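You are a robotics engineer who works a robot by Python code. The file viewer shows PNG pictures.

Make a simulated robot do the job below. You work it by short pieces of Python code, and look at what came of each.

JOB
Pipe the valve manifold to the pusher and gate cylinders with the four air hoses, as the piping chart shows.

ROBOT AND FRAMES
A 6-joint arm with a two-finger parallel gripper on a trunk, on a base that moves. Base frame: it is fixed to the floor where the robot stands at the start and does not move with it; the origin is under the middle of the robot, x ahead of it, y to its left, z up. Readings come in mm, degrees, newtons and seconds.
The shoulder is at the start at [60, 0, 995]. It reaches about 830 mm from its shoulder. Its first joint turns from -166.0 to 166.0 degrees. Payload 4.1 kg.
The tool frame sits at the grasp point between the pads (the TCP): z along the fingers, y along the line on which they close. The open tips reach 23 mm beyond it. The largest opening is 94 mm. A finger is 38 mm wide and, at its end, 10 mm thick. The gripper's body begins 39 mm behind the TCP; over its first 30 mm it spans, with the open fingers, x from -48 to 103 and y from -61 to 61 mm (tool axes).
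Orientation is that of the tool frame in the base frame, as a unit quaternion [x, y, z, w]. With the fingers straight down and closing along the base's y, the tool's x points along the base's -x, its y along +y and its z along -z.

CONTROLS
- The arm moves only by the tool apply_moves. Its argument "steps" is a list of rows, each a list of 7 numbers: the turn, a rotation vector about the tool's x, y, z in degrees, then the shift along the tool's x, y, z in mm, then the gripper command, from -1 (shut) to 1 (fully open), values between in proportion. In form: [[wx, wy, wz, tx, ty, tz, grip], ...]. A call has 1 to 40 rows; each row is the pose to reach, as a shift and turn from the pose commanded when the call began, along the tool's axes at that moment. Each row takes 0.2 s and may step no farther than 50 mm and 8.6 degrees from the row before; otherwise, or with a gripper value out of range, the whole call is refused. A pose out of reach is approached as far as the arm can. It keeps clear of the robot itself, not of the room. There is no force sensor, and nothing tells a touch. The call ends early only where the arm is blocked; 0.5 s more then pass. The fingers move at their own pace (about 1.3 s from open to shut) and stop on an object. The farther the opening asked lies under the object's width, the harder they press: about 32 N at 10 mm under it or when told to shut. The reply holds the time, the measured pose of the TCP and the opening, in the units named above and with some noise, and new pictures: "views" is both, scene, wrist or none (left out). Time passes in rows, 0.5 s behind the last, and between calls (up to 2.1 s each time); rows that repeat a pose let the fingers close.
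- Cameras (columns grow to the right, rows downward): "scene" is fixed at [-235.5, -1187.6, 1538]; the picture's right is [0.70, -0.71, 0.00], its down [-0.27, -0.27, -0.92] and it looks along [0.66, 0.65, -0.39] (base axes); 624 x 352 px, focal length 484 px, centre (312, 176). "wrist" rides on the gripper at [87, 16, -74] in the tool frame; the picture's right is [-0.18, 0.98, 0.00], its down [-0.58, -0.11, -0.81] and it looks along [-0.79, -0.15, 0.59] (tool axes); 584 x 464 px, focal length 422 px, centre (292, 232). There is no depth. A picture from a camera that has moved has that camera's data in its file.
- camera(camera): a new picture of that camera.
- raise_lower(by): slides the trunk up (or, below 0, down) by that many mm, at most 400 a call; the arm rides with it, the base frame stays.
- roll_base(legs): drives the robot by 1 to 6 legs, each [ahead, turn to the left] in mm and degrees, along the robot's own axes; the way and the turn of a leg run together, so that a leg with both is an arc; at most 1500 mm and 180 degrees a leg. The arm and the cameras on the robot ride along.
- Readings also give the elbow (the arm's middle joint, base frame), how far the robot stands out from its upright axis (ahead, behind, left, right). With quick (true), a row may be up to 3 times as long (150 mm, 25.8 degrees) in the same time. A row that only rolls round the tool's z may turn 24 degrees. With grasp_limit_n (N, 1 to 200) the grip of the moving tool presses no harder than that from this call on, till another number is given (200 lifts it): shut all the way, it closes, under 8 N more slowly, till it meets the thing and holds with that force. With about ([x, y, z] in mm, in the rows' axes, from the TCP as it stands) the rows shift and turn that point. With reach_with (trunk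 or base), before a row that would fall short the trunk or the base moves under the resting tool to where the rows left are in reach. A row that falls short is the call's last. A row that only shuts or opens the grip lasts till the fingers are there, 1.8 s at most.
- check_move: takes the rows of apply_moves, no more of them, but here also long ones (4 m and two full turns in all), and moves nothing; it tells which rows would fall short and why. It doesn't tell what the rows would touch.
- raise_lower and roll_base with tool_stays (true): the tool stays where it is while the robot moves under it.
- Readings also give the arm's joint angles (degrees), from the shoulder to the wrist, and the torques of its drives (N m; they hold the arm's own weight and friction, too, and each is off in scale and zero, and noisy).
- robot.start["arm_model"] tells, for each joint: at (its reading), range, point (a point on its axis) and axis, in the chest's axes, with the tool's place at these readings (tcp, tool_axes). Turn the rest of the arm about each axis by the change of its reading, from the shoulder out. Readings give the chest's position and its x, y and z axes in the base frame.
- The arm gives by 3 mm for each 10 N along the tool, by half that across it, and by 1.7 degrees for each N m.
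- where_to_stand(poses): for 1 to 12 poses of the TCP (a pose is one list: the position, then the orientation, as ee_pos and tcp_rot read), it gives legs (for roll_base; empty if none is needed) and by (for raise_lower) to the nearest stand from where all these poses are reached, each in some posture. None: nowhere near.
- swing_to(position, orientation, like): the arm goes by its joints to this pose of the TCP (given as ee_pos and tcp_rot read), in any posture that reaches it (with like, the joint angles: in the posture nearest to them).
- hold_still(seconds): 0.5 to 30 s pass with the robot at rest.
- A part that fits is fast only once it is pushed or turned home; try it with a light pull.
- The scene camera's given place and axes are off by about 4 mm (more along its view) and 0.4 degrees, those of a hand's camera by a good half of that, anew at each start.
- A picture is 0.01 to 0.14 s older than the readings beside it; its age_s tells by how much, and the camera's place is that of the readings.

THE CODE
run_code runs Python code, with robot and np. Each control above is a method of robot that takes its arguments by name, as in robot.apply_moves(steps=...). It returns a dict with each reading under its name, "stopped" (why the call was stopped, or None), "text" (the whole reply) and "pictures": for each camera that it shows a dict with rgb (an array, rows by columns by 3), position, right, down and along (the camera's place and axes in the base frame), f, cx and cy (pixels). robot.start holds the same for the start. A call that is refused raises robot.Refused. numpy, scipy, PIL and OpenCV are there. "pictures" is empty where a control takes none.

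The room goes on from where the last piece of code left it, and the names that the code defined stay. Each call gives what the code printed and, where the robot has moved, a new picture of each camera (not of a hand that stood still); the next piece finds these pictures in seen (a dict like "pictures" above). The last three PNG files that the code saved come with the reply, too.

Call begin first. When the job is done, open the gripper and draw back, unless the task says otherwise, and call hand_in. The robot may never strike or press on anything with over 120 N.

Request:
begin()

```text
The code runs in /workdir/runs/start0.
time_s: 0.0
ee_pos: [344.4, -230.7, 1162.8]
tcp_rot: [0.0, 1.0, 0.0, 0.0]
grip_width: 93.8
joint angles: [39.1, -1.3, 0.0, 92.0, 0.0, 89.4, -39.1]
joint torques: [-1.56, -9.81, 0.42, -7.26, 0.03, 0.13, -0.01]
elbow: [85.1, -18.3, 1306.3]
trunk travel left (down, up): [-425.0, 165.0]
robot x, y, heading: [-2.4, -2.9, -0.0]
stands out: [397.0, 255.0, 268.0, 292.0]
chest position: [-0.8, 0.6, 995.4]
chest axes: [[1.0, 0.0, 0.0], [0.0, 1.0, 0.0], [0.0, 0.0, 1.0]]
at 0 s; pictures: scene, wrist
```

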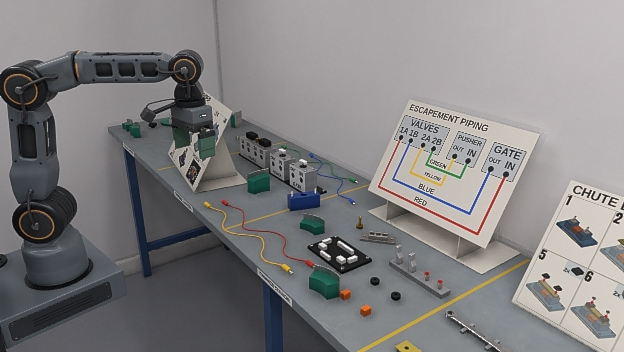

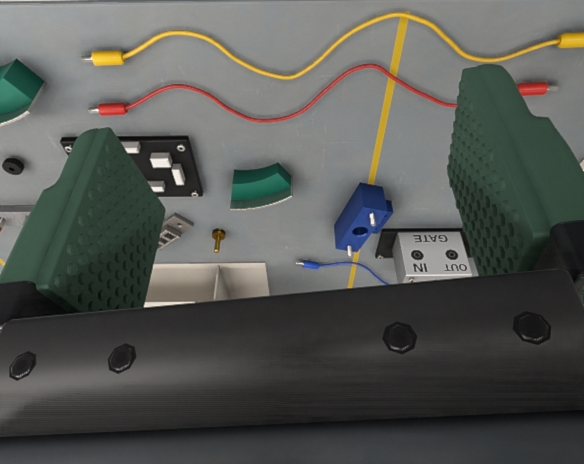

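```python
from PIL import Image
import json
print({k:(v if k!='pictures' else None) for k,v in robot.start.items()})
for k,p in robot.start['pictures'].items():
    print(k,{a:b for a,b in p.items() if a!='rgb'})
s=robot.start['pictures']['scene']['rgb']
Image.fromarray(s[80:270,350:560]).resize((1260,1140),Image.BICUBIC).save('chart.png')
Image.fromarray(s[90:300,150:400]).resize((1250,1050),Image.BICUBIC).save('tab.png')
```

```text
{'stopped': None, 'text': 'time_s: 0.0\nee_pos: [344.4, -230.7, 1162.8]\ntcp_rot: [0.0, 1.0, 0.0, 0.0]\ngrip_width: 93.8\njoint angles: [39.1, -1.3, 0.0, 92.0, 0.0, 89.4, -39.1]\njoint torques: [-1.56, -9.81, 0.42, -7.26, 0.03, 0.13, -0.01]\nelbow: [85.1, -18.3, 1306.3]\ntrunk travel left (down, up): [-425.0, 165.0]\nrobot x, y, heading: [-2.4, -2.9, -0.0]\nstands out: [397.0, 255.0, 268.0, 292.0]\nchest position: [-0.8, 0.6, 995.4]\nchest axes: [[1.0, 0.0, 0.0], [0.0, 1.0, 0.0], [0.0, 0.0, 1.0]]', 'time_s': 0.0, 'ee_pos': [344.4, -230.7, 1162.8], 'tcp_rot': [0.0, 1.0, 0.0, 0.0], 'grip_width': 93.8, 'joint angles': [39.1, -1.3, 0.0, 92.0, 0.0, 89.4, -39.1], 'joint torques': [-1.56, -9.81, 0.42, -7.26, 0.03, 0.13, -0.01], 'elbow': [85.1, -18.3, 1306.3], 'trunk travel left (down, up)': [-425.0, 165.0], 'robot x, y, heading': [-2.4, -2.9, -0.0], 'stands out': [397.0, 255.0, 268.0, 292.0], 'chest position': [-0.8, 0.6, 995.4], 'chest axes': [[1.0, 0.0, 0.0], [0.0, 1.0, 0.0], [0.0, 0.0, 1.0]], 'pictures': None, 'arm_model': {'at': [39.05, -1.34, 0.0, 91.96, 0.0, 89.38, -39.06], 'range': [[-164.0, 164.0], [-84.0, 118.0], [0.0, 0.0], [2.0, 147.0], [-164.0, 164.0], [-115.0, 115.0], [-172.0, 172.0]], 'point': [[60.0, 0.0, -160.8], [60.0, 0.0, 0.1], [58.3, 1.4, 93.7], [82.5, -18.3, 313.0], [166.5, -86.4, 348.1], [344.4, -230.7, 345.6], [344.4, -230.7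, 275.6]], 'axis': [[0.0, 0.0, -1.0], [0.63, 0.7766, 0.0], [0.0, 0.0, 0.0], [0.63, 0.7766, 0.0], [0.7765, -0.63, -0.0109], [0.63, 0.7766, -0.0001], [0.0, -0.0001, -1.0]], 'slides': [False, False, False, False, False, False, False], 'tcp': [344.4, -230.7, 168.6], 'tool_axes': [[-1.0, -0.0001, 0.0], [-0.0001, 1.0, -0.0001], [0.0, -0.0001, -1.0]]}}
scene {'position': array([ -235.5, -1187.6,  1538. ]), 'right': array([ 0.7037, -0.7105,  0.    ]), 'down': array([-0.2742, -0.2716, -0.9225]), 'along': array([ 0.6554,  0.6492, -0.3859]), 'f': 483.6, 'cx': 312.0, 'cy': 176.0, 'age_s': 0.107}
wrist {'position': array([ 258.4, -213.7, 1238. ]), 'right': array([1.834e-01, 9.830e-01, 1.000e-04]), 'down': array([ 0.5815, -0.1086,  0.8062]), 'along': array([ 0.7925, -0.1477, -0.5916]), 'f': 421.5, 'cx': 292.0, 'cy': 232.0, 'age_s': 0.112}
at 0 s; pictures: chart.png, tab.png
```

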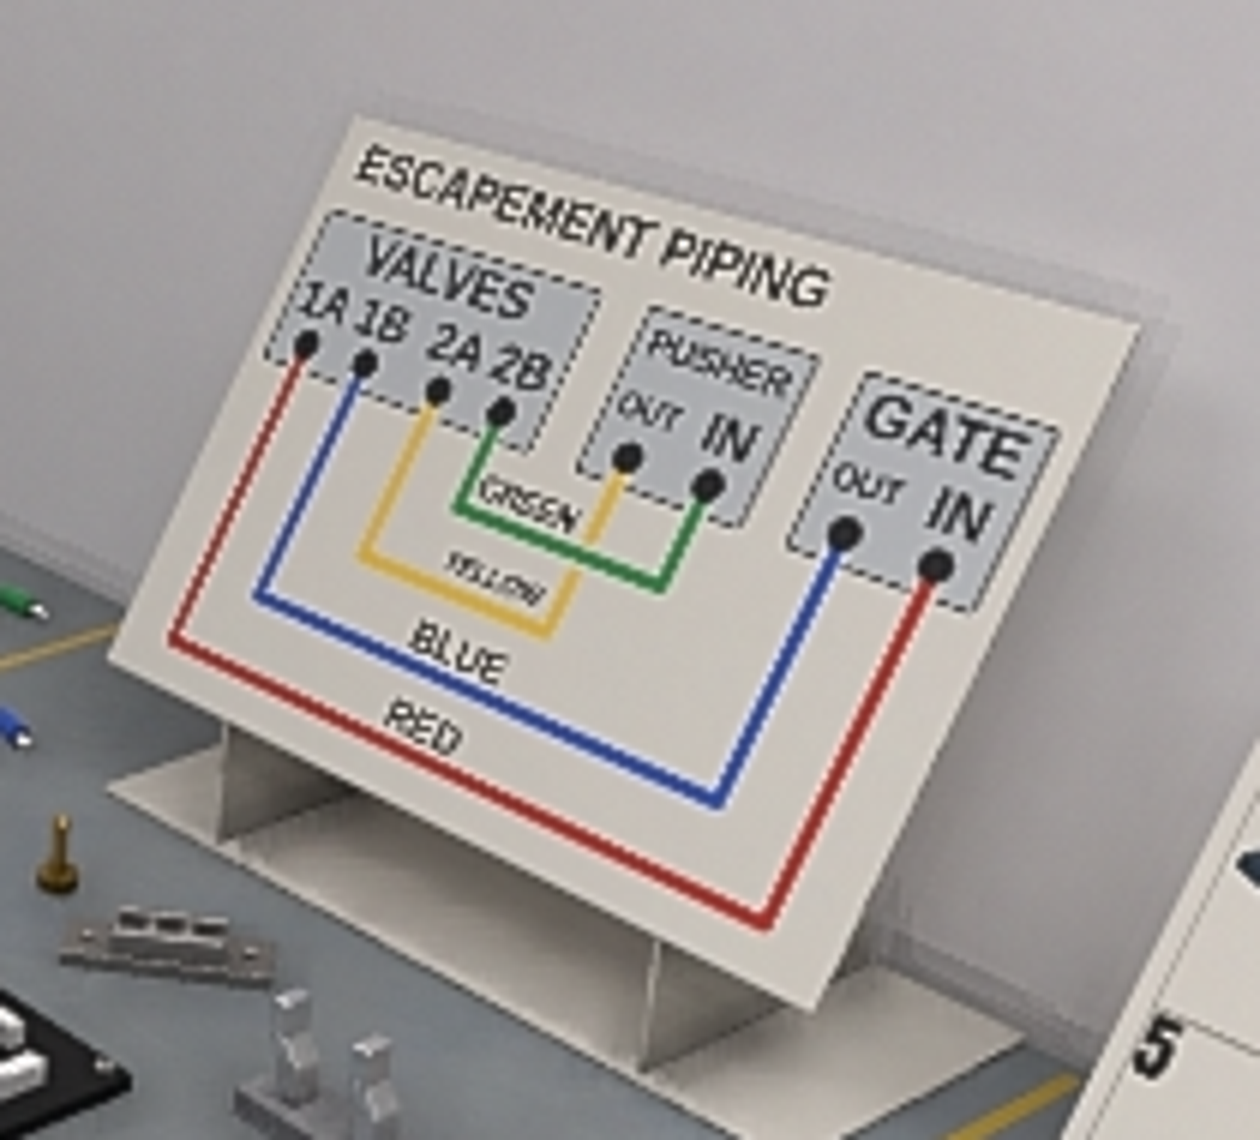

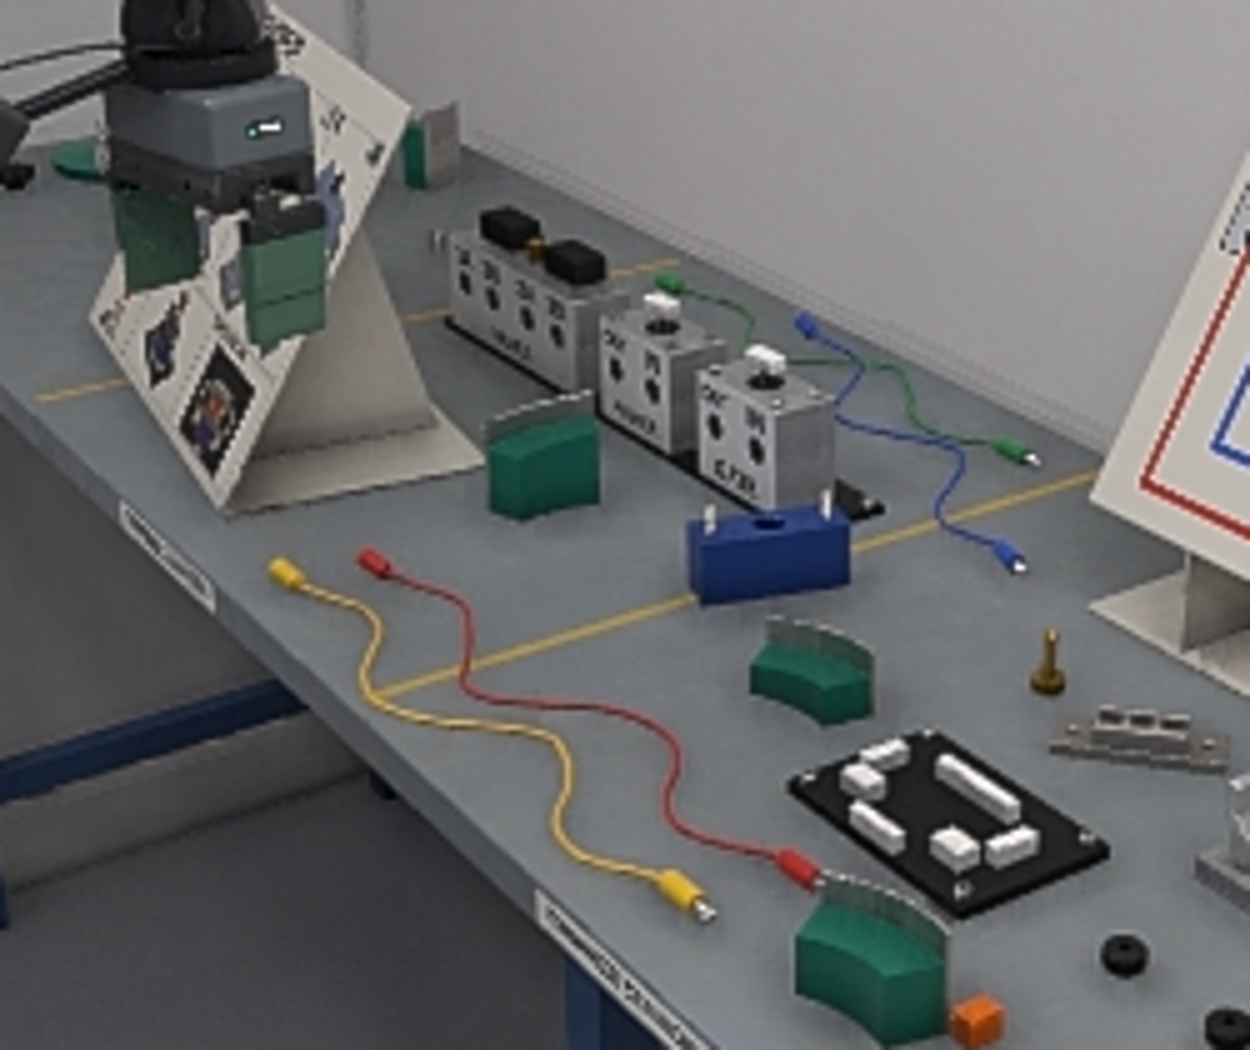

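```python
from scipy.spatial.transform import Rotation as Rot
import cv2
np.set_printoptions(precision=2,suppress=True,linewidth=150)
def ray(p,u,v):
    d=np.array(p['along'])+np.array(p['right'])*(u-p['cx'])/p['f']+np.array(p['down'])*(v-p['cy'])/p['f']
    return np.array(p['position'],float),d/np.linalg.norm(d)
def tri(*obs):
    A=np.zeros((3,3));b=np.zeros(3);rs=[]
    for p,u,v in obs:
        o,d=ray(p,u,v);M=np.eye(3)-np.outer(d,d);A+=M;b+=M@o;rs.append((o,M))
    x=np.linalg.solve(A,b)
    return x,[round(float(np.linalg.norm(M@(x-o))),2) for o,M in rs]
def onz(p,u,v,z):
    o,d=ray(p,u,v);return o+d*(z-o[2])/d[2]
def proj(p,X):
    d=np.array(X,float)-p['position'];z=d@p['along']
    return np.array([p['cx']+p['f']*(d@p['right'])/z,p['cy']+p['f']*(d@p['down'])/z])
S0=robot.start['pictures']['scene'];W0=robot.start['pictures']['wrist']
def sc(u,v): return (S0,150+u/5,90+v/5)
print('yellow tip',tri(sc(706,910),(W0,85,58)))
print('red body',tri(sc(797,868),(W0,112,109)))
print('red other',tri(sc(373,562),(W0,533,89)))
print('gate in',tri(sc(756,450),(W0,417,256)))
print('gate out',tri(sc(714,425),(W0,452,255)))
print('blue body',tri(sc(1008,555),(W0,311,264)))
print('blue block hole',tri(sc(768,523),(W0,360,231)))
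print('brass',tri(sc(1048,680),(W0,219,234)))
```

```text
yellow tip (array([ 441.67, -447.78,  866.19]), [2.5, 2.5])
red body (array([ 499.75, -452.81,  866.35]), [2.89, 2.89])
red other (array([550.31, -23.55, 873.27]), [2.62, 2.62])
gate in (array([ 780.52, -131.91,  912.49]), [1.5, 1.5])
gate out (array([787.37, -83.72, 913.27]), [0.58, 0.58])
blue body (array([ 849.87, -291.9 ,  865.66]), [0.89, 0.89])
blue block hole (array([ 717.62, -207.4 ,  904.52]), [1.14, 1.14])
brass (array([ 741.06, -415.29,  864.68]), [1.37, 1.37])
at 0 s; pictures: none, as the robot has not moved
```

```python
for n,(u,v) in dict(easel_fr=(228,515),easel_br=(485,465),easel_fl=(92,318),green1=(520,518),green2=(598,503),base_fr=(825,530),man_l=(447,322),blueblk=(698,603),blueblk2=(850,585),edge1=(125,500),edge2=(540,893),g1=(670,285),g2=(1015,450),b1=(806,325),b2=(1008,555),y1=(285,573),y2=(680,890),back=(1095,478),back2=(680,263),chart=(1090,607)).items():
    print(n,onz(*sc(u,v),860))

state={'r':robot.start}
def pose():
    r=state['r'];return np.array(r['ee_pos'],float),Rot.from_quat(r['tcp_rot'])
cmd={'p':np.array(robot.start['ee_pos'],float),'R':Rot.from_quat(robot.start['tcp_rot']),'g':1.0}
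def rows_for(wps,step=40,astep=7):
    # wps: list of (p,R,g); returns rows relative to commanded pose
    rows=[];p0,R0=cmd['p'],cmd['R'];pp,Rp=p0,R0;ab=[]
    for (p,R,g) in wps:
        p=np.array(p,float)
        rv=(Rp.inv()*R).as_rotvec()
        n=int(max(1,np.ceil(np.linalg.norm(p-pp)/step),np.ceil(np.degrees(np.linalg.norm(rv))/astep)))
        for i in range(1,n+1):
            ab.append((pp+(p-pp)*i/n,Rp*Rot.from_rotvec(rv*i/n),g))
        pp,Rp=p,R
    return ab
def rel(ab):
    p0,R0=cmd['p'],cmd['R']
    return [[float(x) for x in list(np.degrees((R0.inv()*R).as_rotvec()))+list(R0.inv().apply(p-p0))+[g]] for p,R,g in ab]
def show(r):
    print('t',r['time_s'],'pos',r['ee_pos'],'q',r['tcp_rot'],'w',r['grip_width'],'J',r['joint angles'],'stopped',r['stopped'])
def run_ab(ab,views='none',verbose=True,**kw):
    r=None
    while ab:
        ch=[]
        for a in ab[:40]:
            if (cmd['R'].inv()*a[1]).magnitude()>np.radians(170): break
            ch.append(a)
        ab=ab[len(ch):]
        r=robot.apply_moves(steps=rel(ch),views=views if not ab else 'none',**kw)
        state['r']=r
        cmd['p'],cmd['R'],cmd['g']=ch[-1]
        p,R=pose()
        e=np.linalg.norm(p-cmd['p']);ea=np.degrees((R.inv()*cmd['R']).magnitude())
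        if r['stopped'] or e>8 or ea>4:
            print('!! deviation',e,ea);print(r['text'])
            if r['stopped']:
                cmd['p'],cmd['R']=p,R
            raise RuntimeError('move fell short')
    if verbose: show(r)
    return r
def go(p=None,R=None,g=None,step=40,astep=7,views='none',verbose=True,**kw):
    p=cmd['p'] if p is None else p;R=cmd['R'] if R is None else R;g=cmd['g'] if g is None else g
    return run_ab(rows_for([(p,R,g)],step,astep),views,verbose,**kw)
def chk(wps):
    r=robot.check_move(steps=rel([(np.array(p,float),R,1.0) for p,R in wps]));print(r['text']);return r
DOWN=Rot.from_quat([0,1,0,0])
def RZ(a): return Rot.from_euler('z',a,degrees=True)
def RY(a): return Rot.from_euler('y',a,degrees=True)
def RX(a): return Rot.from_euler('x',a,degrees=True)
def zoom(p,name,box=None,k=3,flip=False):
    im=Image.fromarray(p['rgb'])
    if box: im=im.crop(box)
    im=im.resize((int(im.width*k),int(im.height*k)),Image.BICUBIC)
    if flip: im=im.rotate(180)
    im.save(name)
pics={}
def snap(name,cam='wrist'):
    r=robot.camera(camera=cam);pics[name]=r['pictures'][cam];return pics[name]
chk([([450,-100,1200],DOWN),([450,100,1250],DOWN)])
```

```text
easel_fr [536.59 126.28 860.  ]
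easel_br [710.12  70.35 860.  ]
easel_fl [671.63 536.7  860.  ]
green1 [671.29 -16.54 860.  ]
green2 [723.82 -35.13 860.  ]
base_fr [ 801.24 -174.62  860.  ]
man_l [869.93 323.   860.  ]
blueblk [ 669.48 -193.37  860.  ]
blueblk2 [ 753.94 -242.99  860.  ]
edge1 [500.84 197.   860.  ]
edge2 [ 396.43 -372.21  860.  ]
g1 [1058.85  261.64  860.  ]
g2 [ 992.55 -176.77  860.  ]
b1 [1070.43  110.54  860.  ]
b2 [ 857.28 -285.38  860.  ]
y1 [513.21  24.46 860.  ]
y2 [ 447.34 -419.83  860.  ]
back [ 993.82 -248.18  860.  ]
back2 [1103.94  298.41  860.  ]
chart [ 836.34 -369.62  860.  ]
every row is in reach
at 0 s; pictures: scene, wrist
```

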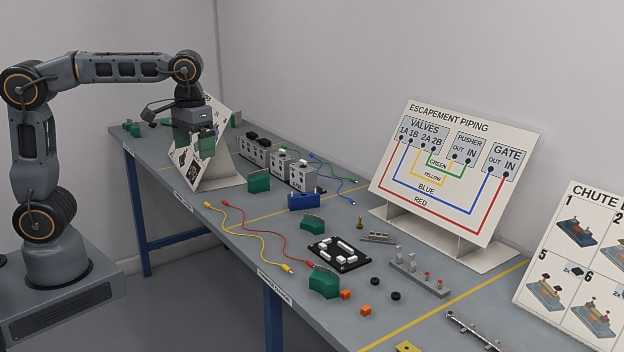

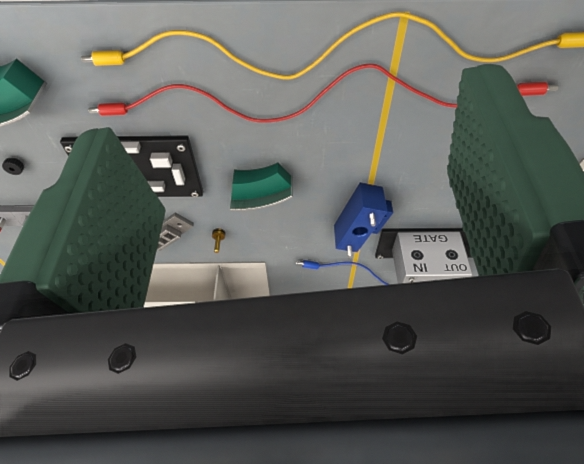

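```python
go([400,-100,1290],DOWN)
p=snap('o1');zoom(p,'o1.png',k=2,flip=True)
go([480,60,1330],DOWN)
p=snap('o2');zoom(p,'o2.png',k=2,flip=True)
```

```text
t 1.5 pos [396.9, -100.6, 1292.1] q [0.0, 1.0, 0.0, 0.0] w 93.8 J [16.5, 3.5, 0.0, 63.6, -0.2, 112.9, -16.5] stopped None
!! deviation 124.34926618199242 0.25623408857393887
time_s: 2.4
ee_pos: [423.9, -47.2, 1301.3]
tcp_rot: [0.0, 1.0, 0.001, 0.002]
grip_width: 93.8
joint angles: [7.4, 7.8, 0.0, 56.6, 0.1, 115.3, -7.3]
joint torques: [-1.14, -11.63, 0.46, -5.85, 0.14, 0.01, -0.05]
elbow: [137.1, -10.5, 1300.3]
out of reach, approached as far as the arm can: row 2 (row 2: joint 5 at its end (1 is at the shoulder); short by 13.0 mm and 0.0 degrees)
joints allow a turn about the tool's z of: [180.0, -160.0]
trunk travel left (down, up): [-425.0, 165.0]
robot x, y, heading: [-2.4, -2.9, -0.0]
stands out: [472.0, 255.0, 268.0, 268.0]
chest position: [-0.9, 0.5, 995.4]
chest axes: [[1.0, 0.0, 0.0001], [0.0, 1.0, 0.0001], [-0.0001, -0.0001, 1.0]]
Traceback (most recent call last):
  File "code4", line 4, in <module>
    go([480,60,1330],DOWN)
    ~~^^^^^^^^^^^^^^^^^^^^
  File "code3", line 47, in go
    return run_ab(rows_for([(p,R,g)],step,astep),views,verbose,**kw)
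  File "code3", line 42, in run_ab
    raise RuntimeError('move fell short')
RuntimeError: move fell short
at 2 s; pictures: scene, wrist, o1.png
```

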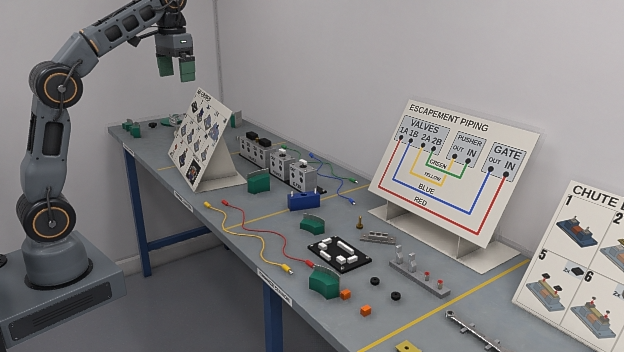

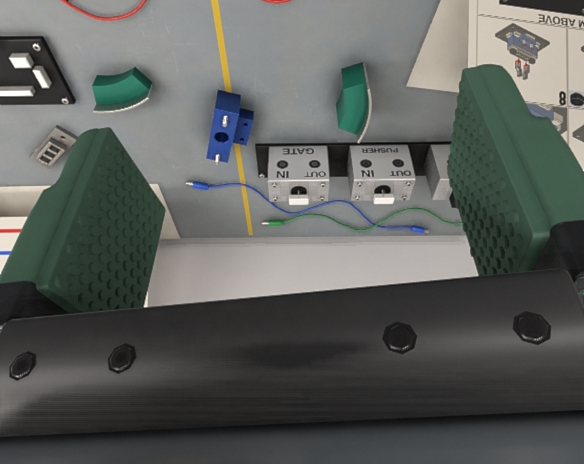

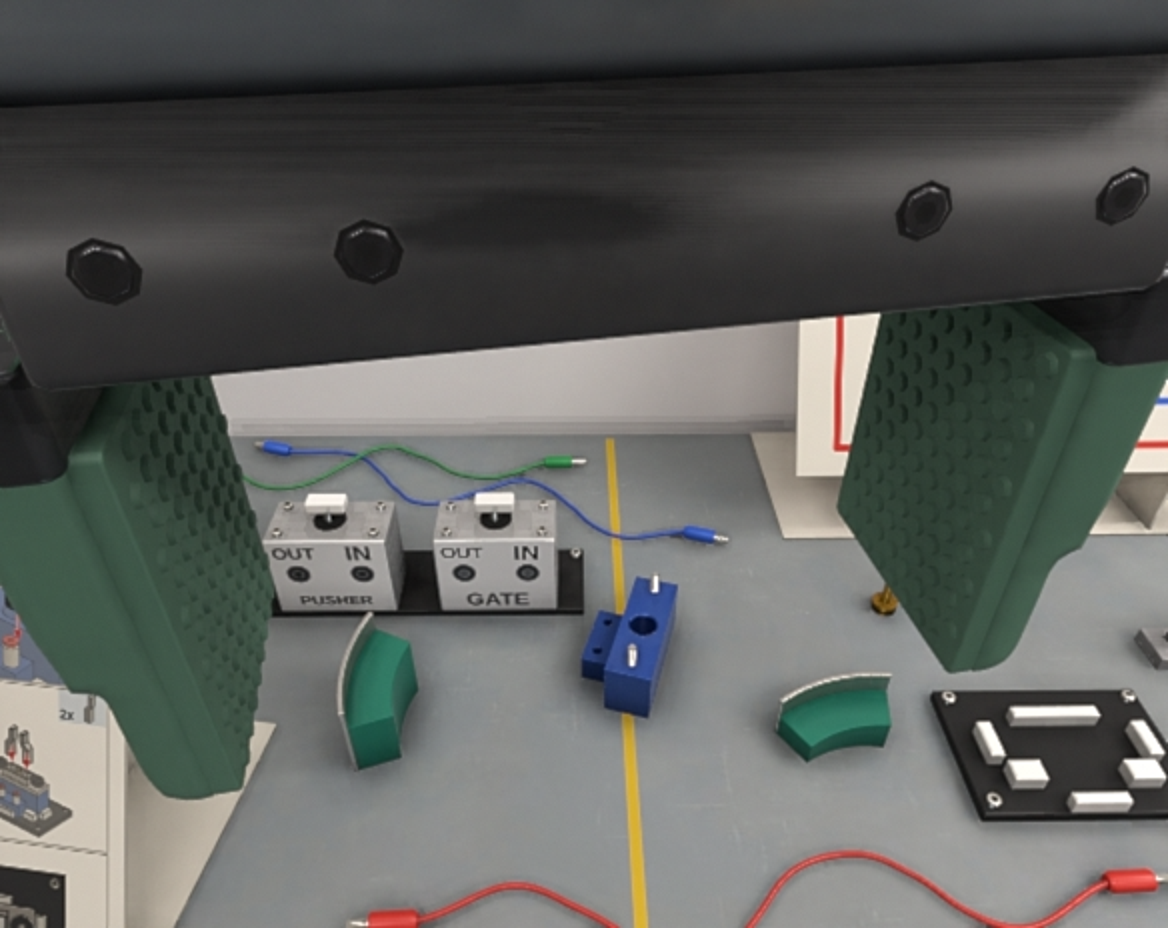

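```python
from scipy.optimize import least_squares
AM=robot.start['arm_model']
at=np.array(AM['at']);PT=np.array(AM['point']);AX=np.array(AM['axis']);RNG=np.array(AM['range'])
T0=np.array(AM['tcp']);R0m=np.array(AM['tool_axes']).T
def fk(q,full=False):
    R=np.eye(3);t=np.zeros(3);pts=[]
    for i in range(7):
        pts.append(R@PT[i]+t)
        if i==2: continue
        Ri=Rot.from_rotvec(AX[i]/np.linalg.norm(AX[i])*np.radians(q[i]-at[i])).as_matrix()
        t=t+R@(PT[i]-Ri@PT[i]);R=R@Ri
    if full: return R@T0+t,R@R0m,pts
    return R@T0+t,R@R0m
def chest():
    r=state['r'];return np.array(r['chest position']),np.array(r['chest axes']).T
def ik(p,R,q0=None,ch=None):
    cp,cR=chest() if ch is None else ch
    pl=cR.T@(np.array(p)-cp);Rl=cR.T@R.as_matrix()
    q0=np.array(state['r']['joint angles'] if q0 is None else q0,float);idx=[0,1,3,4,5,6]
    def f(x):
        q=np.zeros(7);q[idx]=x;a,B=fk(q)
        return np.r_[a-pl,200*Rot.from_matrix(B.T@Rl).as_rotvec()]
    s=least_squares(f,np.clip(q0[idx],RNG[idx,0]+.01,RNG[idx,1]-.01),bounds=(RNG[idx,0],RNG[idx,1]))
    q=np.zeros(7);q[idx]=s.x
    return q,float(np.linalg.norm(s.fun))
r=state['r'];cp,cR=chest();print(cp+cR@fk(r['joint angles'])[0],r['ee_pos'])
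r=robot.apply_moves(steps=[[0,0,0,0,0,0,1]]);state['r']=r;print(r['text'])
cmd['p'],cmd['R']=pose()
go([420,-47,1280],DOWN)
print(robot.raise_lower(by=150)['text'])
```

```text
[ 423.42  -46.55 1301.09] [423.9, -47.2, 1301.3]
time_s: 2.7
ee_pos: [424.1, -47.2, 1301.1]
tcp_rot: [0.0, 1.0, 0.001, 0.002]
grip_width: 93.8
joint angles: [7.4, 7.8, 0.0, 56.7, 0.2, 115.3, -7.4]
joint torques: [-2.1, -11.15, 0.34, -5.91, 0.11, 0.0, 0.04]
elbow: [134.7, -9.3, 1301.0]
joints allow a turn about the tool's z of: [180.0, -160.0]
trunk travel left (down, up): [-425.0, 165.0]
robot x, y, heading: [-2.4, -2.9, -0.0]
stands out: [472.0, 255.0, 268.0, 268.0]
chest position: [-0.8, 0.6, 995.4]
chest axes: [[1.0, 0.0, 0.0], [0.0, 1.0, 0.0], [0.0, 0.0, 1.0]]
t 3.5 pos [420.7, -47.1, 1282.1] q [0.0, 1.0, -0.002, 0.0] w 93.8 J [7.3, 4.9, 0.0, 63.9, -0.2, 111.1, -7.4] stopped None
time_s: 5.8
ee_pos: [420.6, -47.8, 1431.2]
tcp_rot: [0.0, 1.0, -0.002, 0.0]
grip_width: 93.8
joint angles: [7.3, 5.1, 0.0, 63.5, -0.2, 111.4, -7.4]
joint torques: [-1.5, -10.35, 0.37, -6.58, 0.04, 0.19, -0.01]
elbow: [122.2, -7.0, 1450.0]
trunk travel left (down, up): [-575.0, 15.0]
robot x, y, heading: [-2.4, -2.9, -0.0]
stands out: [469.0, 255.0, 268.0, 268.0]
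chest position: [0.1, -0.2, 1143.2]
chest axes: [[1.0, 0.0, -0.0001], [0.0, 1.0, -0.0001], [0.0001, 0.0001, 1.0]]
at 6 s; pictures: scene, wrist
```

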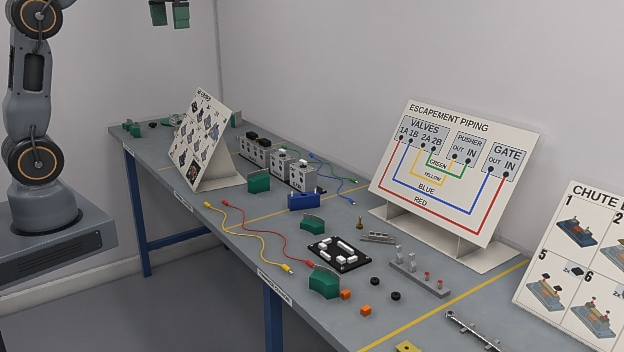

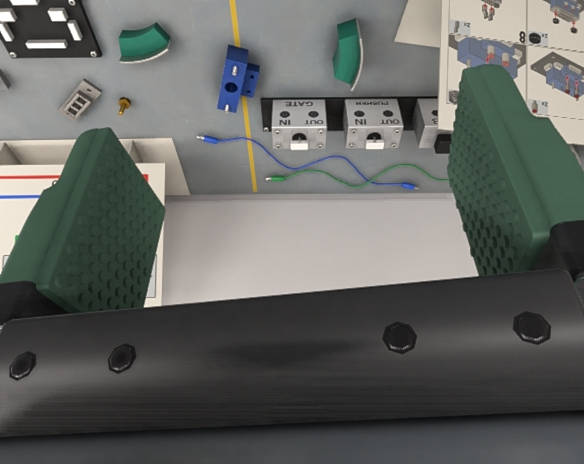

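```python
def sync(r):
    state['r']=r;cmd['p'],cmd['R']=pose()
sync(robot.hold_still(seconds=0.5))
pics['o3']=seen['wrist']
def onplane(p,u,v,P0,n):
    o,d=ray(p,u,v);return o+d*((np.array(P0)-o)@n)/(d@n)
a=np.array([536.6,126.3,860]);b=np.array([710,70.3,860]);n=np.cross(b-a,[0,0,1]);n/=np.linalg.norm(n)
print(onplane(S0,233,110,a,n))
go([600,150,1330],DOWN)
p=snap('o4');zoom(p,'o4.png',k=2,flip=True)
```

```text
[ 677.94   80.65 1127.02]
!! deviation 29.063723092542702 0.11459152082900123
time_s: 8.2
ee_pos: [578.6, 133.5, 1340.7]
tcp_rot: [0.0, 1.0, -0.001, 0.0]
grip_width: 93.8
joint angles: [-14.4, 45.2, 0.0, 19.3, -0.1, 115.4, 14.3]
joint torques: [-1.09, -20.45, 0.42, -5.8, 0.15, 0.0, -0.06]
elbow: [295.7, 58.2, 1342.0]
out of reach, approached as far as the arm can: row 8 (row 8: joint 5 at its end (1 is at the shoulder); short by 32.0 mm and 0.0 degrees)
joints allow a turn about the tool's z of: [150.0, -180.0]
trunk travel left (down, up): [-575.0, 15.0]
robot x, y, heading: [-2.4, -2.9, -0.0]
stands out: [627.0, 255.0, 268.0, 268.0]
chest position: [-0.0, 0.5, 1145.7]
chest axes: [[1.0, 0.0, 0.0001], [0.0, 1.0, 0.0], [-0.0001, 0.0, 1.0]]
Traceback (most recent call last):
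  File "code6", line 10, in <module>
    go([600,150,1330],DOWN)
    ~~^^^^^^^^^^^^^^^^^^^^^
  File "code3", line 47, in go
    return run_ab(rows_for([(p,R,g)],step,astep),views,verbose,**kw)
  File "code3", line 42, in run_ab
    raise RuntimeError('move fell short')
RuntimeError: move fell short
at 8 s; pictures: scene, wrist
```

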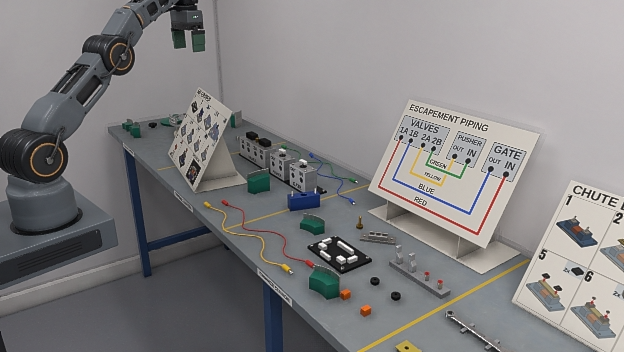

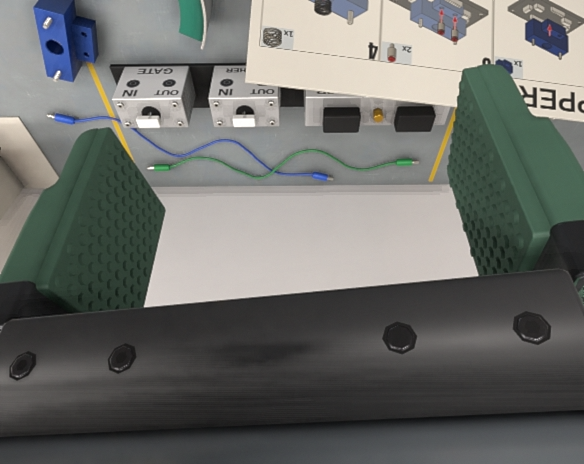

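```python
sync(robot.hold_still(seconds=0.5))
pics['o4']=seen['wrist'];zoom(pics['o4'],'o4.png',box=(0,0,584,300),k=2.5,flip=True)
def precheck(ab):
    q=np.array(state['r']['joint angles'],float)
    for i,(p,R,g) in enumerate(ab):
        q,e=ik(p,R,q)
        if e>1.0: raise RuntimeError(f'precheck: row {i} of {len(ab)} unreachable e={e:.1f} p={p} q={q}')
    return q
def go(p=None,R=None,g=None,step=40,astep=7,views='none',verbose=True,**kw):
    p=cmd['p'] if p is None else p;R=cmd['R'] if R is None else R;g=cmd['g'] if g is None else g
    ab=rows_for([(p,R,g)],step,astep);precheck(ab)
    return run_ab(ab,views,verbose,**kw)
def path(wps,step=40,astep=7,views='none',verbose=True,**kw):
    w=[];R=cmd['R'];g=cmd['g']
    for x in wps:
        R=x[1] if len(x)>1 and x[1] is not None else R
        g=x[2] if len(x)>2 else g
        w.append((x[0],R,g))
    ab=rows_for(w,step,astep);precheck(ab)
    return run_ab(ab,views,verbose,**kw)
zoom(seen['scene'],'sc.png',box=(0,100,300,352),k=4)
go([250,0,1330],DOWN);print(state['r']['text'])
```

```text
t 11.2 pos [252.1, -7.4, 1328.5] q [-0.001, 1.0, 0.002, 0.003] w 93.8 J [2.3, -32.8, 0.0, 115.7, 0.1, 96.7, -2.4] stopped None
time_s: 11.2
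ee_pos: [252.1, -7.4, 1328.5]
tcp_rot: [-0.001, 1.0, 0.002, 0.003]
grip_width: 93.8
joint angles: [2.3, -32.8, 0.0, 115.7, 0.1, 96.7, -2.4]
joint torques: [-1.24, -0.84, 0.38, -7.09, -0.03, 0.21, -0.05]
elbow: [-81.3, 8.3, 1427.3]
joints allow a turn about the tool's z of: [170.0, -170.0]
trunk travel left (down, up): [-575.0, 15.0]
robot x, y, heading: [-2.4, -2.9, -0.0]
stands out: [300.0, 255.0, 268.0, 268.0]
chest position: [0.4, 0.6, 1145.7]
chest axes: [[1.0, 0.0, -0.0003], [0.0, 1.0, -0.0001], [0.0003, 0.0001, 1.0]]
at 11 s; pictures: scene, wrist, o4.png, sc.png
```

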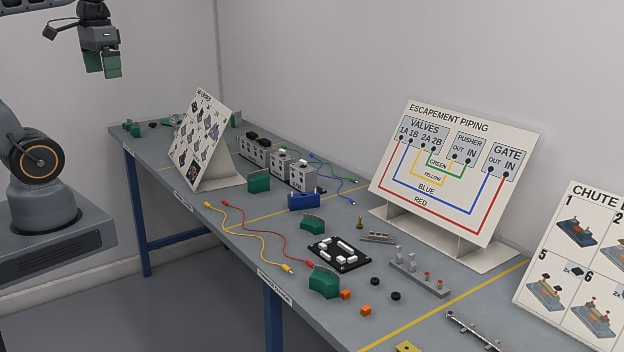

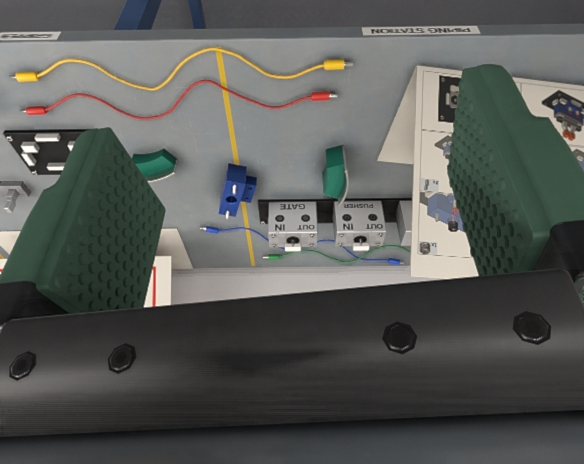

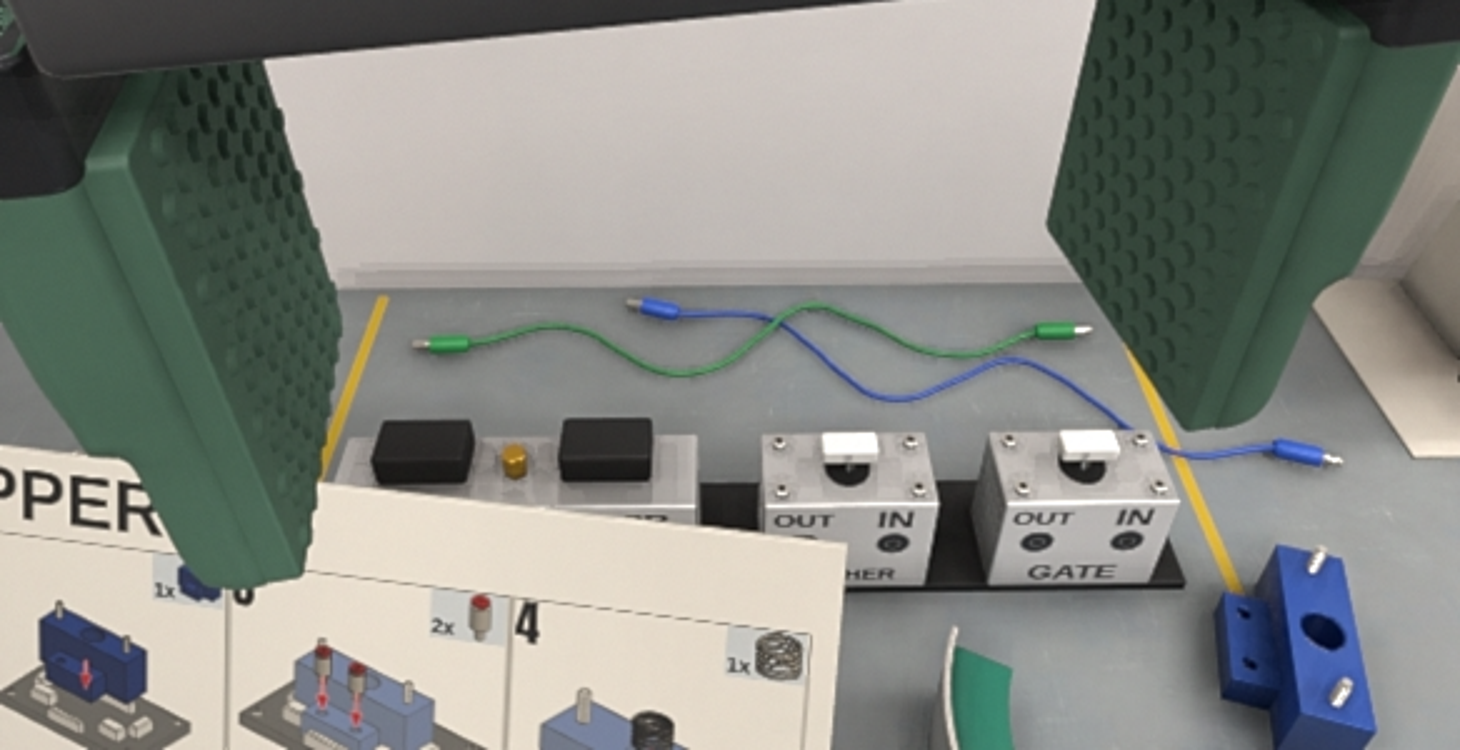

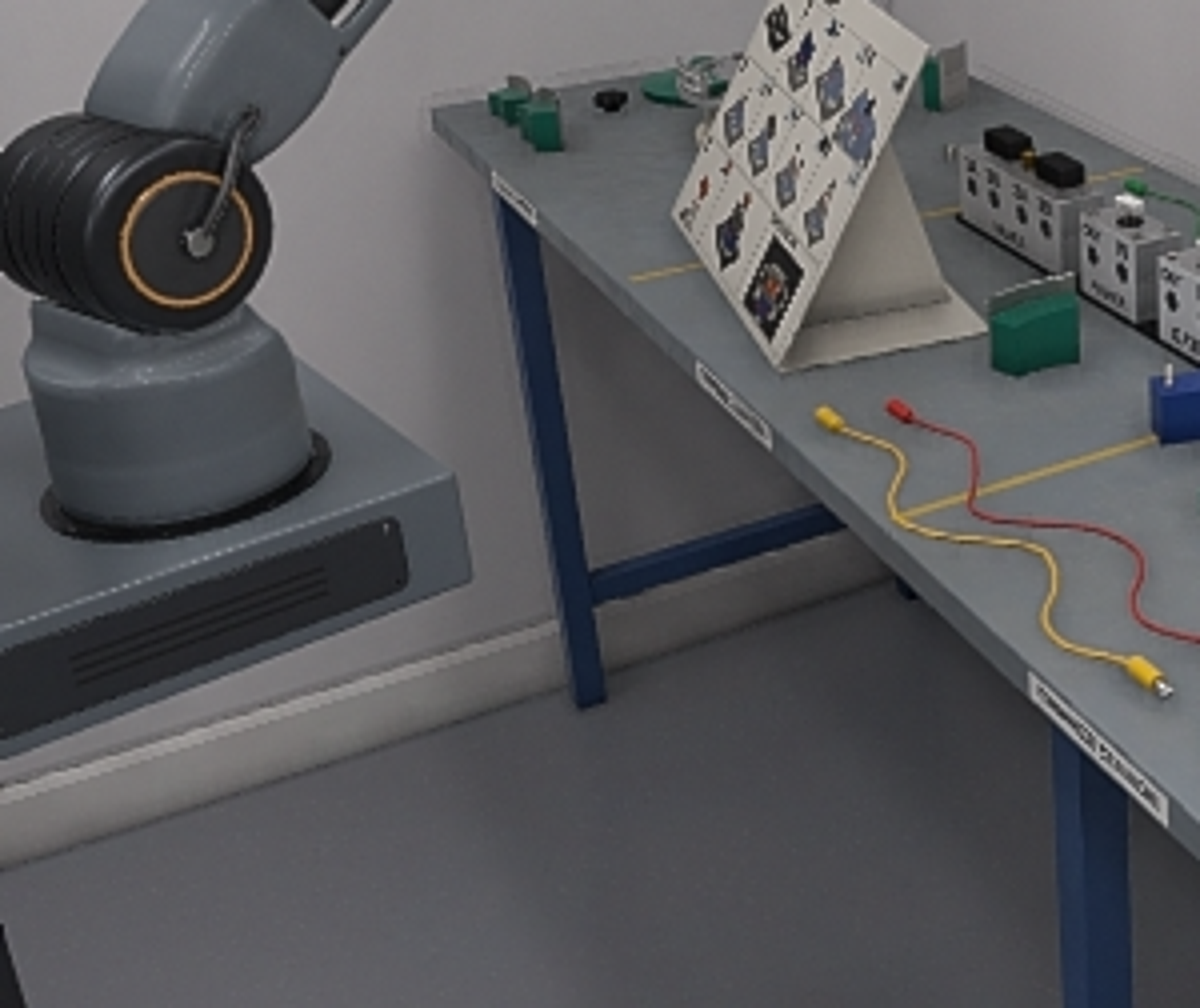

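```python
pics['o5']=seen['wrist']
TH=-10.4
RT=RZ(TH)
def T(X): return RT.inv().apply(X)
def B(X): return RT.apply(np.array(X,float))
U=B([1,0,0]);V=B([0,1,0])
def s4(u,v): return (S0,u/4,100+v/4)
for uu in (470,490,510):
    print('leg',uu,T(onplane(*s4(1055,800),B([uu,0,0]),U)),T(onplane(*s4(1095,800),B([uu,0,0]),U)),T(onplane(*s4(1130,800),B([uu,0,0]),U)))
print('left leg foot',T(onz(*s4(590,708),0)))
# shelf
for zz in (975,985): print('shelf',onz(*s4(452,474),zz),onz(*s4(302,362),zz))
c=onz(*s4(452,474),985);print('shelf bottom',onplane(*s4(470,580),c,np.array([0,1,0])))
zoom(pics['o1'],'a.png',box=(250,140,480,280),k=6)
zoom(pics['o4'],'b.png',box=(100,40,460,200),k=4)
zoom(pics['o3'],'c.png',box=(180,0,480,210),k=4)
```

```text
leg 470 [ 470.   -292.85  758.37] [ 470.   -345.39  790.95] [ 470.   -387.89  817.3 ]
leg 490 [ 490.   -255.18  726.37] [ 490.   -309.88  760.28] [ 490.   -354.12  787.72]
leg 510 [ 510.   -217.51  694.37] [ 510.   -274.37  729.62] [ 510.   -320.35  758.13]
left leg foot [ 520.5  1142.58    0.  ]
shelf [176.51 -81.18 975.  ] [177.04 158.12 975.  ]
shelf [ 169.19 -100.84  985.  ] [169.72 134.22 985.  ]
shelf bottom [ 168.61 -100.84  910.44]
at 11 s; pictures: a.png, b.png, c.png
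```

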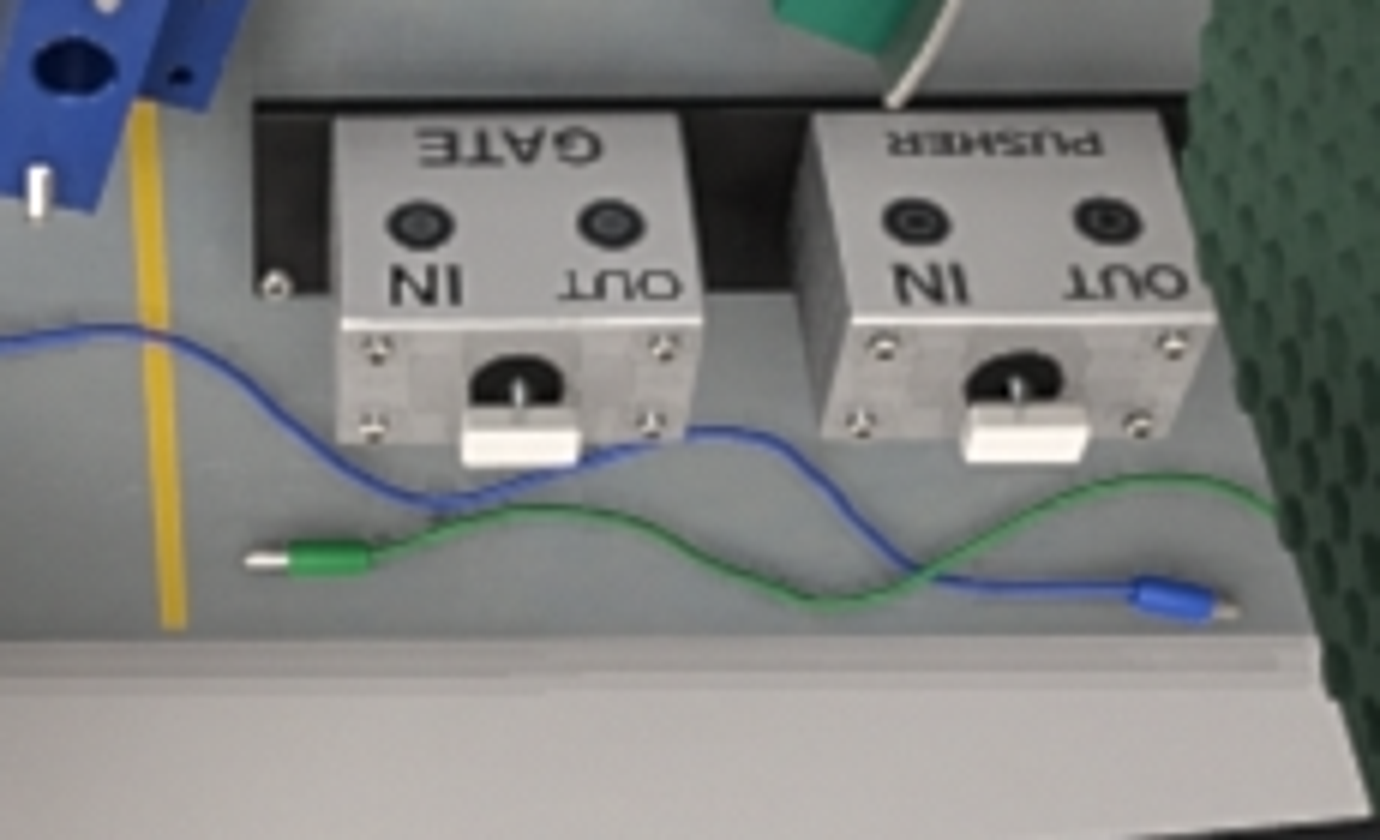

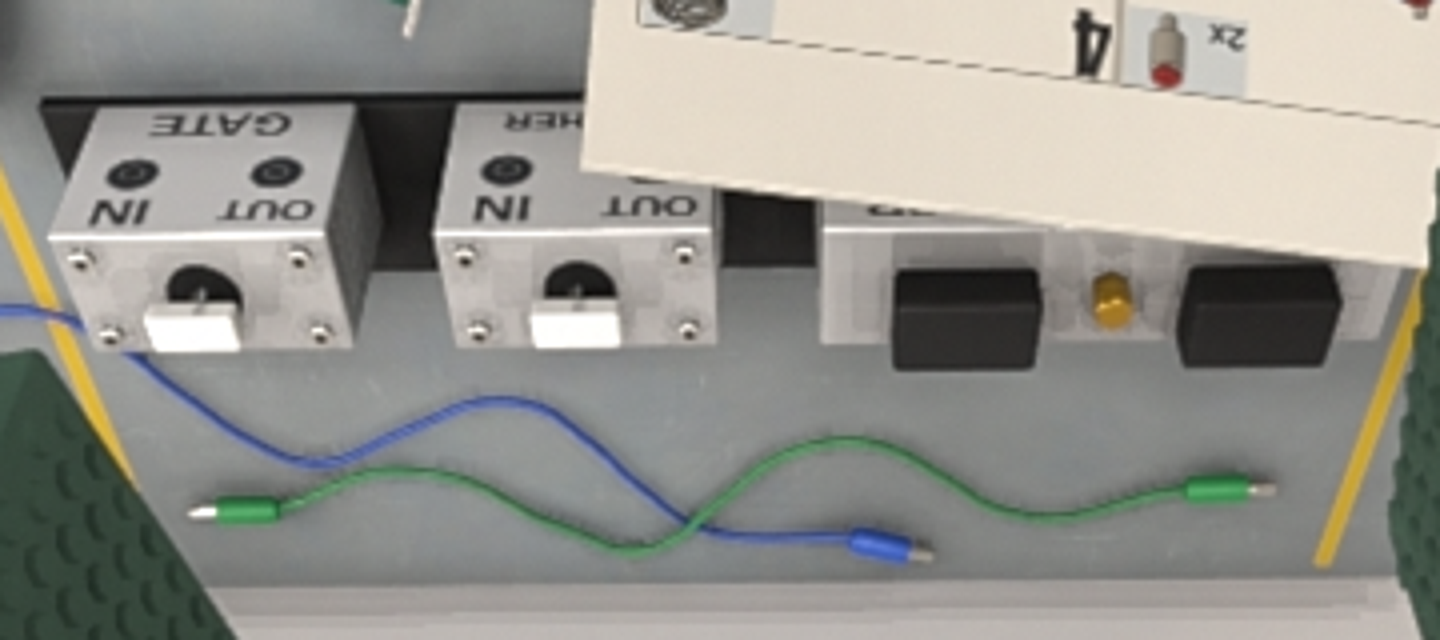

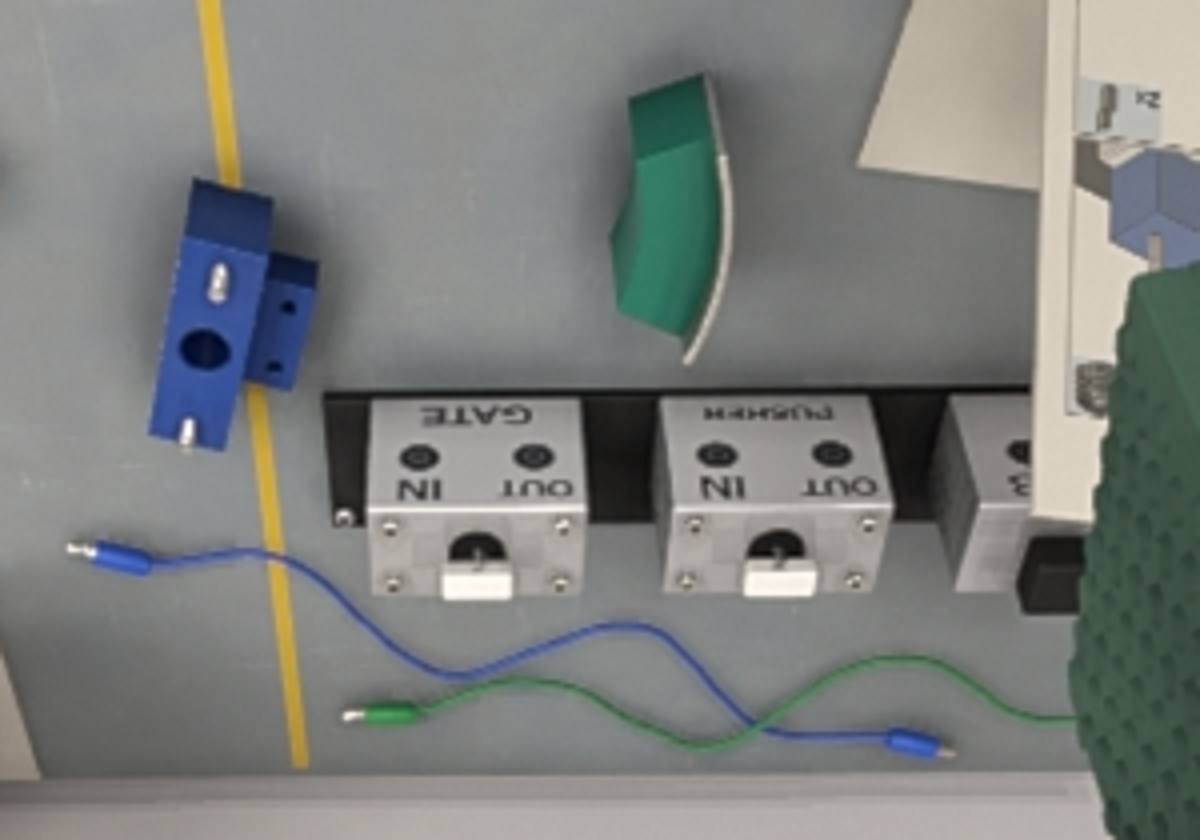

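```python
def a_(u,v): return (pics['o1'],250+u/6,140+v/6)
def b_(u,v): return (pics['o4'],100+u/4,40+v/4)
def c_(u,v): return (pics['o3'],180+u/4,v/4)
def tt(n,*o):
    x,e=tri(*o);print(n,T(x),e);return T(x)
tt('gateIN',a_(420,225),b_(132,174),c_(418,457),(W0,417,256))
tt('gateOUT',a_(611,223),b_(277,172),c_(533,456),(W0,452,255))
tt('pushIN',a_(915,221),b_(506,170),c_(716,455))
tt('pushOUT',a_(1107,221),c_(832,454))
tt('gate top FR',a_(340,322),b_(48,238),c_(367,507))
tt('gate top FL',a_(703,320),b_(342,235),c_(589,505))
tt('gate top BL',a_(684,440),b_(351,347),c_(580,594))
tt('push top FL',a_(1216,318),b_(719,231),c_(893,503))
tt('knob top back R',a_(462,466),b_(151,351),c_(443,600))
tt('plate FR',a_(253,100),b_(41,98),c_(324,391))
tt('green tipR',a_(245,561),b_(188,514),c_(341,717))
tt('green bodyfront R',a_(289,559),b_(217,511),c_(366,715))
tt('green bodyrear R',a_(372,556),b_(280,510),c_(418,713))
tt('blue tipL',a_(1240,610),b_(934,555),c_(956,751))
tt('blue rearL',a_(1132,592),b_(850,540),c_(889,738))
tt('green blk far top',a_(893,105),b_(407,37),c_(688,363))
tt('easel TR',b_(581,168),c_(1030,515))
print('wall',T(onz(*a_(600,637),860)),T(onz(*b_(600,585),860)),T(onz(*c_(600,775),860)))
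for n,o in dict(gL_tip=b_(1276,489),gL_rear=b_(1185,490),bR_tip=c_(66,548),bR_rear=c_(152,564)).items(): print(n,T(onz(*o,867)))
for n,o in dict(easel_br=c_(858,166),easel_b2=c_(1035,190),gb1=c_(630,98),gb2=c_(704,73),bb1=c_(193,180),bb2=c_(273,199),bb3=c_(320,261)).items(): print(n,T(onz(*o,860)))
print('easel top',T(onz(*b_(581,168),1127)),T(onz(*b_(1427,267),1127)))
for n,o in dict(vR=b_(824,231),vBR=b_(822,342),vBL=b_(1383,338)).items(): print(n,T(onz(*o,950)))
for n,o in dict(s1=b_(893,315),s2=b_(1036,368),s3=b_(1186,312),s4=b_(1326,364)).items(): print(n,T(onz(*o,970)))
```

```text
gateIN [806.86  16.11 904.51] [1.69, 0.72, 1.52, 0.3]
gateOUT [806.58  66.42 903.77] [1.39, 0.87, 1.74, 1.04]
pushIN [806.17 145.77 903.97] [1.71, 0.67, 1.43]
pushOUT [812.8  199.24 896.19] [0.87, 0.87]
gate top FR [808.66  -5.47 936.67] [1.64, 1.15, 0.75]
gate top FL [815.69  89.9  927.68] [0.24, 0.21, 0.23]
gate top BL [853.42  87.91 939.94] [2.04, 0.8, 1.76]
push top FL [809.89 219.42 933.08] [0.6, 0.34, 0.28]
knob top back R [836.58  26.53 962.04] [1.95, 0.89, 1.89]
plate FR [807.66 -27.68 857.04] [1.9, 0.87, 1.61]
green tipR [1014.57  -31.    862.93] [2.12, 1.03, 2.13]
green bodyfront R [1011.19  -16.55  864.52] [2.13, 0.9, 2.01]
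green bodyrear R [1012.45   11.69  862.28] [2.03, 1.01, 1.71]
blue tipL [1043.58  314.4   862.18] [1.32, 0.75, 1.17]
blue rearL [1033.36  274.33  861.87] [1.41, 0.92, 1.23]
green blk far top [745.07 124.88 924.49] [1.68, 0.68, 1.45]
easel TR [ 659.56  198.86 1119.1 ] [0.34, 0.34]
wall [1060.85   94.41  860.  ] [1066.85  153.2   860.  ] [1068.56  116.27  860.  ]
gL_tip [996.34 463.5  867.  ]
gL_rear [996.84 422.72 867.  ]
bR_tip [ 893.34 -158.47  867.  ]
bR_rear [ 903.54 -117.72  867.  ]
easel_br [700.85 193.22 860.  ]
easel_b2 [710.99 266.81 860.  ]
gb1 [673.33  99.66 860.  ]
gb2 [663.63 127.12 860.  ]
bb1 [706.91 -73.76 860.  ]
bb2 [715.06 -42.16 860.  ]
bb3 [742.82 -24.74 860.  ]
easel top [ 653.77  199.98 1127.  ] [ 677.57  372.16 1127.  ]
vR [797.99 254.11 950.  ]
vBR [843.56 254.48 950.  ]
vBL [842.41 448.98 950.  ]
s1 [815.9  276.74 970.  ]
s2 [838.26 326.33 970.  ]
s3 [814.97 372.41 970.  ]
s4 [836.83 423.88 970.  ]
at 11 s; pictures: none, as the robot has not moved
```

```python
path([([330,-250,1300],RZ(-20)*DOWN),([230,-570,1290],RZ(-37)*DOWN)])
p=snap('g1','scene');c=proj(p,state['r']['ee_pos']);print(c)
def grid_tool(p,name,box,k=6,plane='xz',off=0):
    P,R=pose()
    im=cv2.resize(p['rgb'][box[1]:box[3],box[0]:box[2]],None,fx=k,fy=k,interpolation=cv2.INTER_CUBIC)
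    for a in range(-60,141,20):
        for z in range(-220,41,20):
            X=[a,off,z] if plane=='xz' else [off,a,z]
            q=(proj(p,P+R.apply(X))-box[:2])*k
            cv2.circle(im,(int(q[0]),int(q[1])),2 if a*z else 4,(255,0,0),-1)
    Image.fromarray(im).save(name)
box=np.array([max(0,int(c[0])-110),max(0,int(c[1])-150),int(c[0])+60,int(c[1])+30]);print(box)
grid_tool(p,'g1.png',box)
```

```text
Traceback (most recent call last):
  File "code10", line 2, in <module>
    path([([330,-250,1300],RZ(-20)*DOWN),([230,-570,1290],RZ(-37)*DOWN)])
    ~~~~^^^^^^^^^^^^^^^^^^^^^^^^^^^^^^^^^^^^^^^^^^^^^^^^^^^^^^^^^^^^^^^^^
  File "code7", line 20, in path
    ab=rows_for(w,step,astep);precheck(ab)
                              ~~~~~~~~^^^^
  File "code7", line 8, in precheck
    if e>1.0: raise RuntimeError(f'precheck: row {i} of {len(ab)} unreachable e={e:.1f} p={p} q={q}')
              ^^^^^^^^^^^^^^^^^^^^^^^^^^^^^^^^^^^^^^^^^^^^^^^^^^^^^^^^^^^^^^^^^^^^^^^^^^^^^^^^^^^^^^^
RuntimeError: precheck: row 15 of 16 unreachable e=18.4 p=[ 230. -570. 1290.] q=[ 73.46  54.62   0.    12.78   0.02 109.32 -36.46]
at 11 s; pictures: none, as the robot has not moved
```

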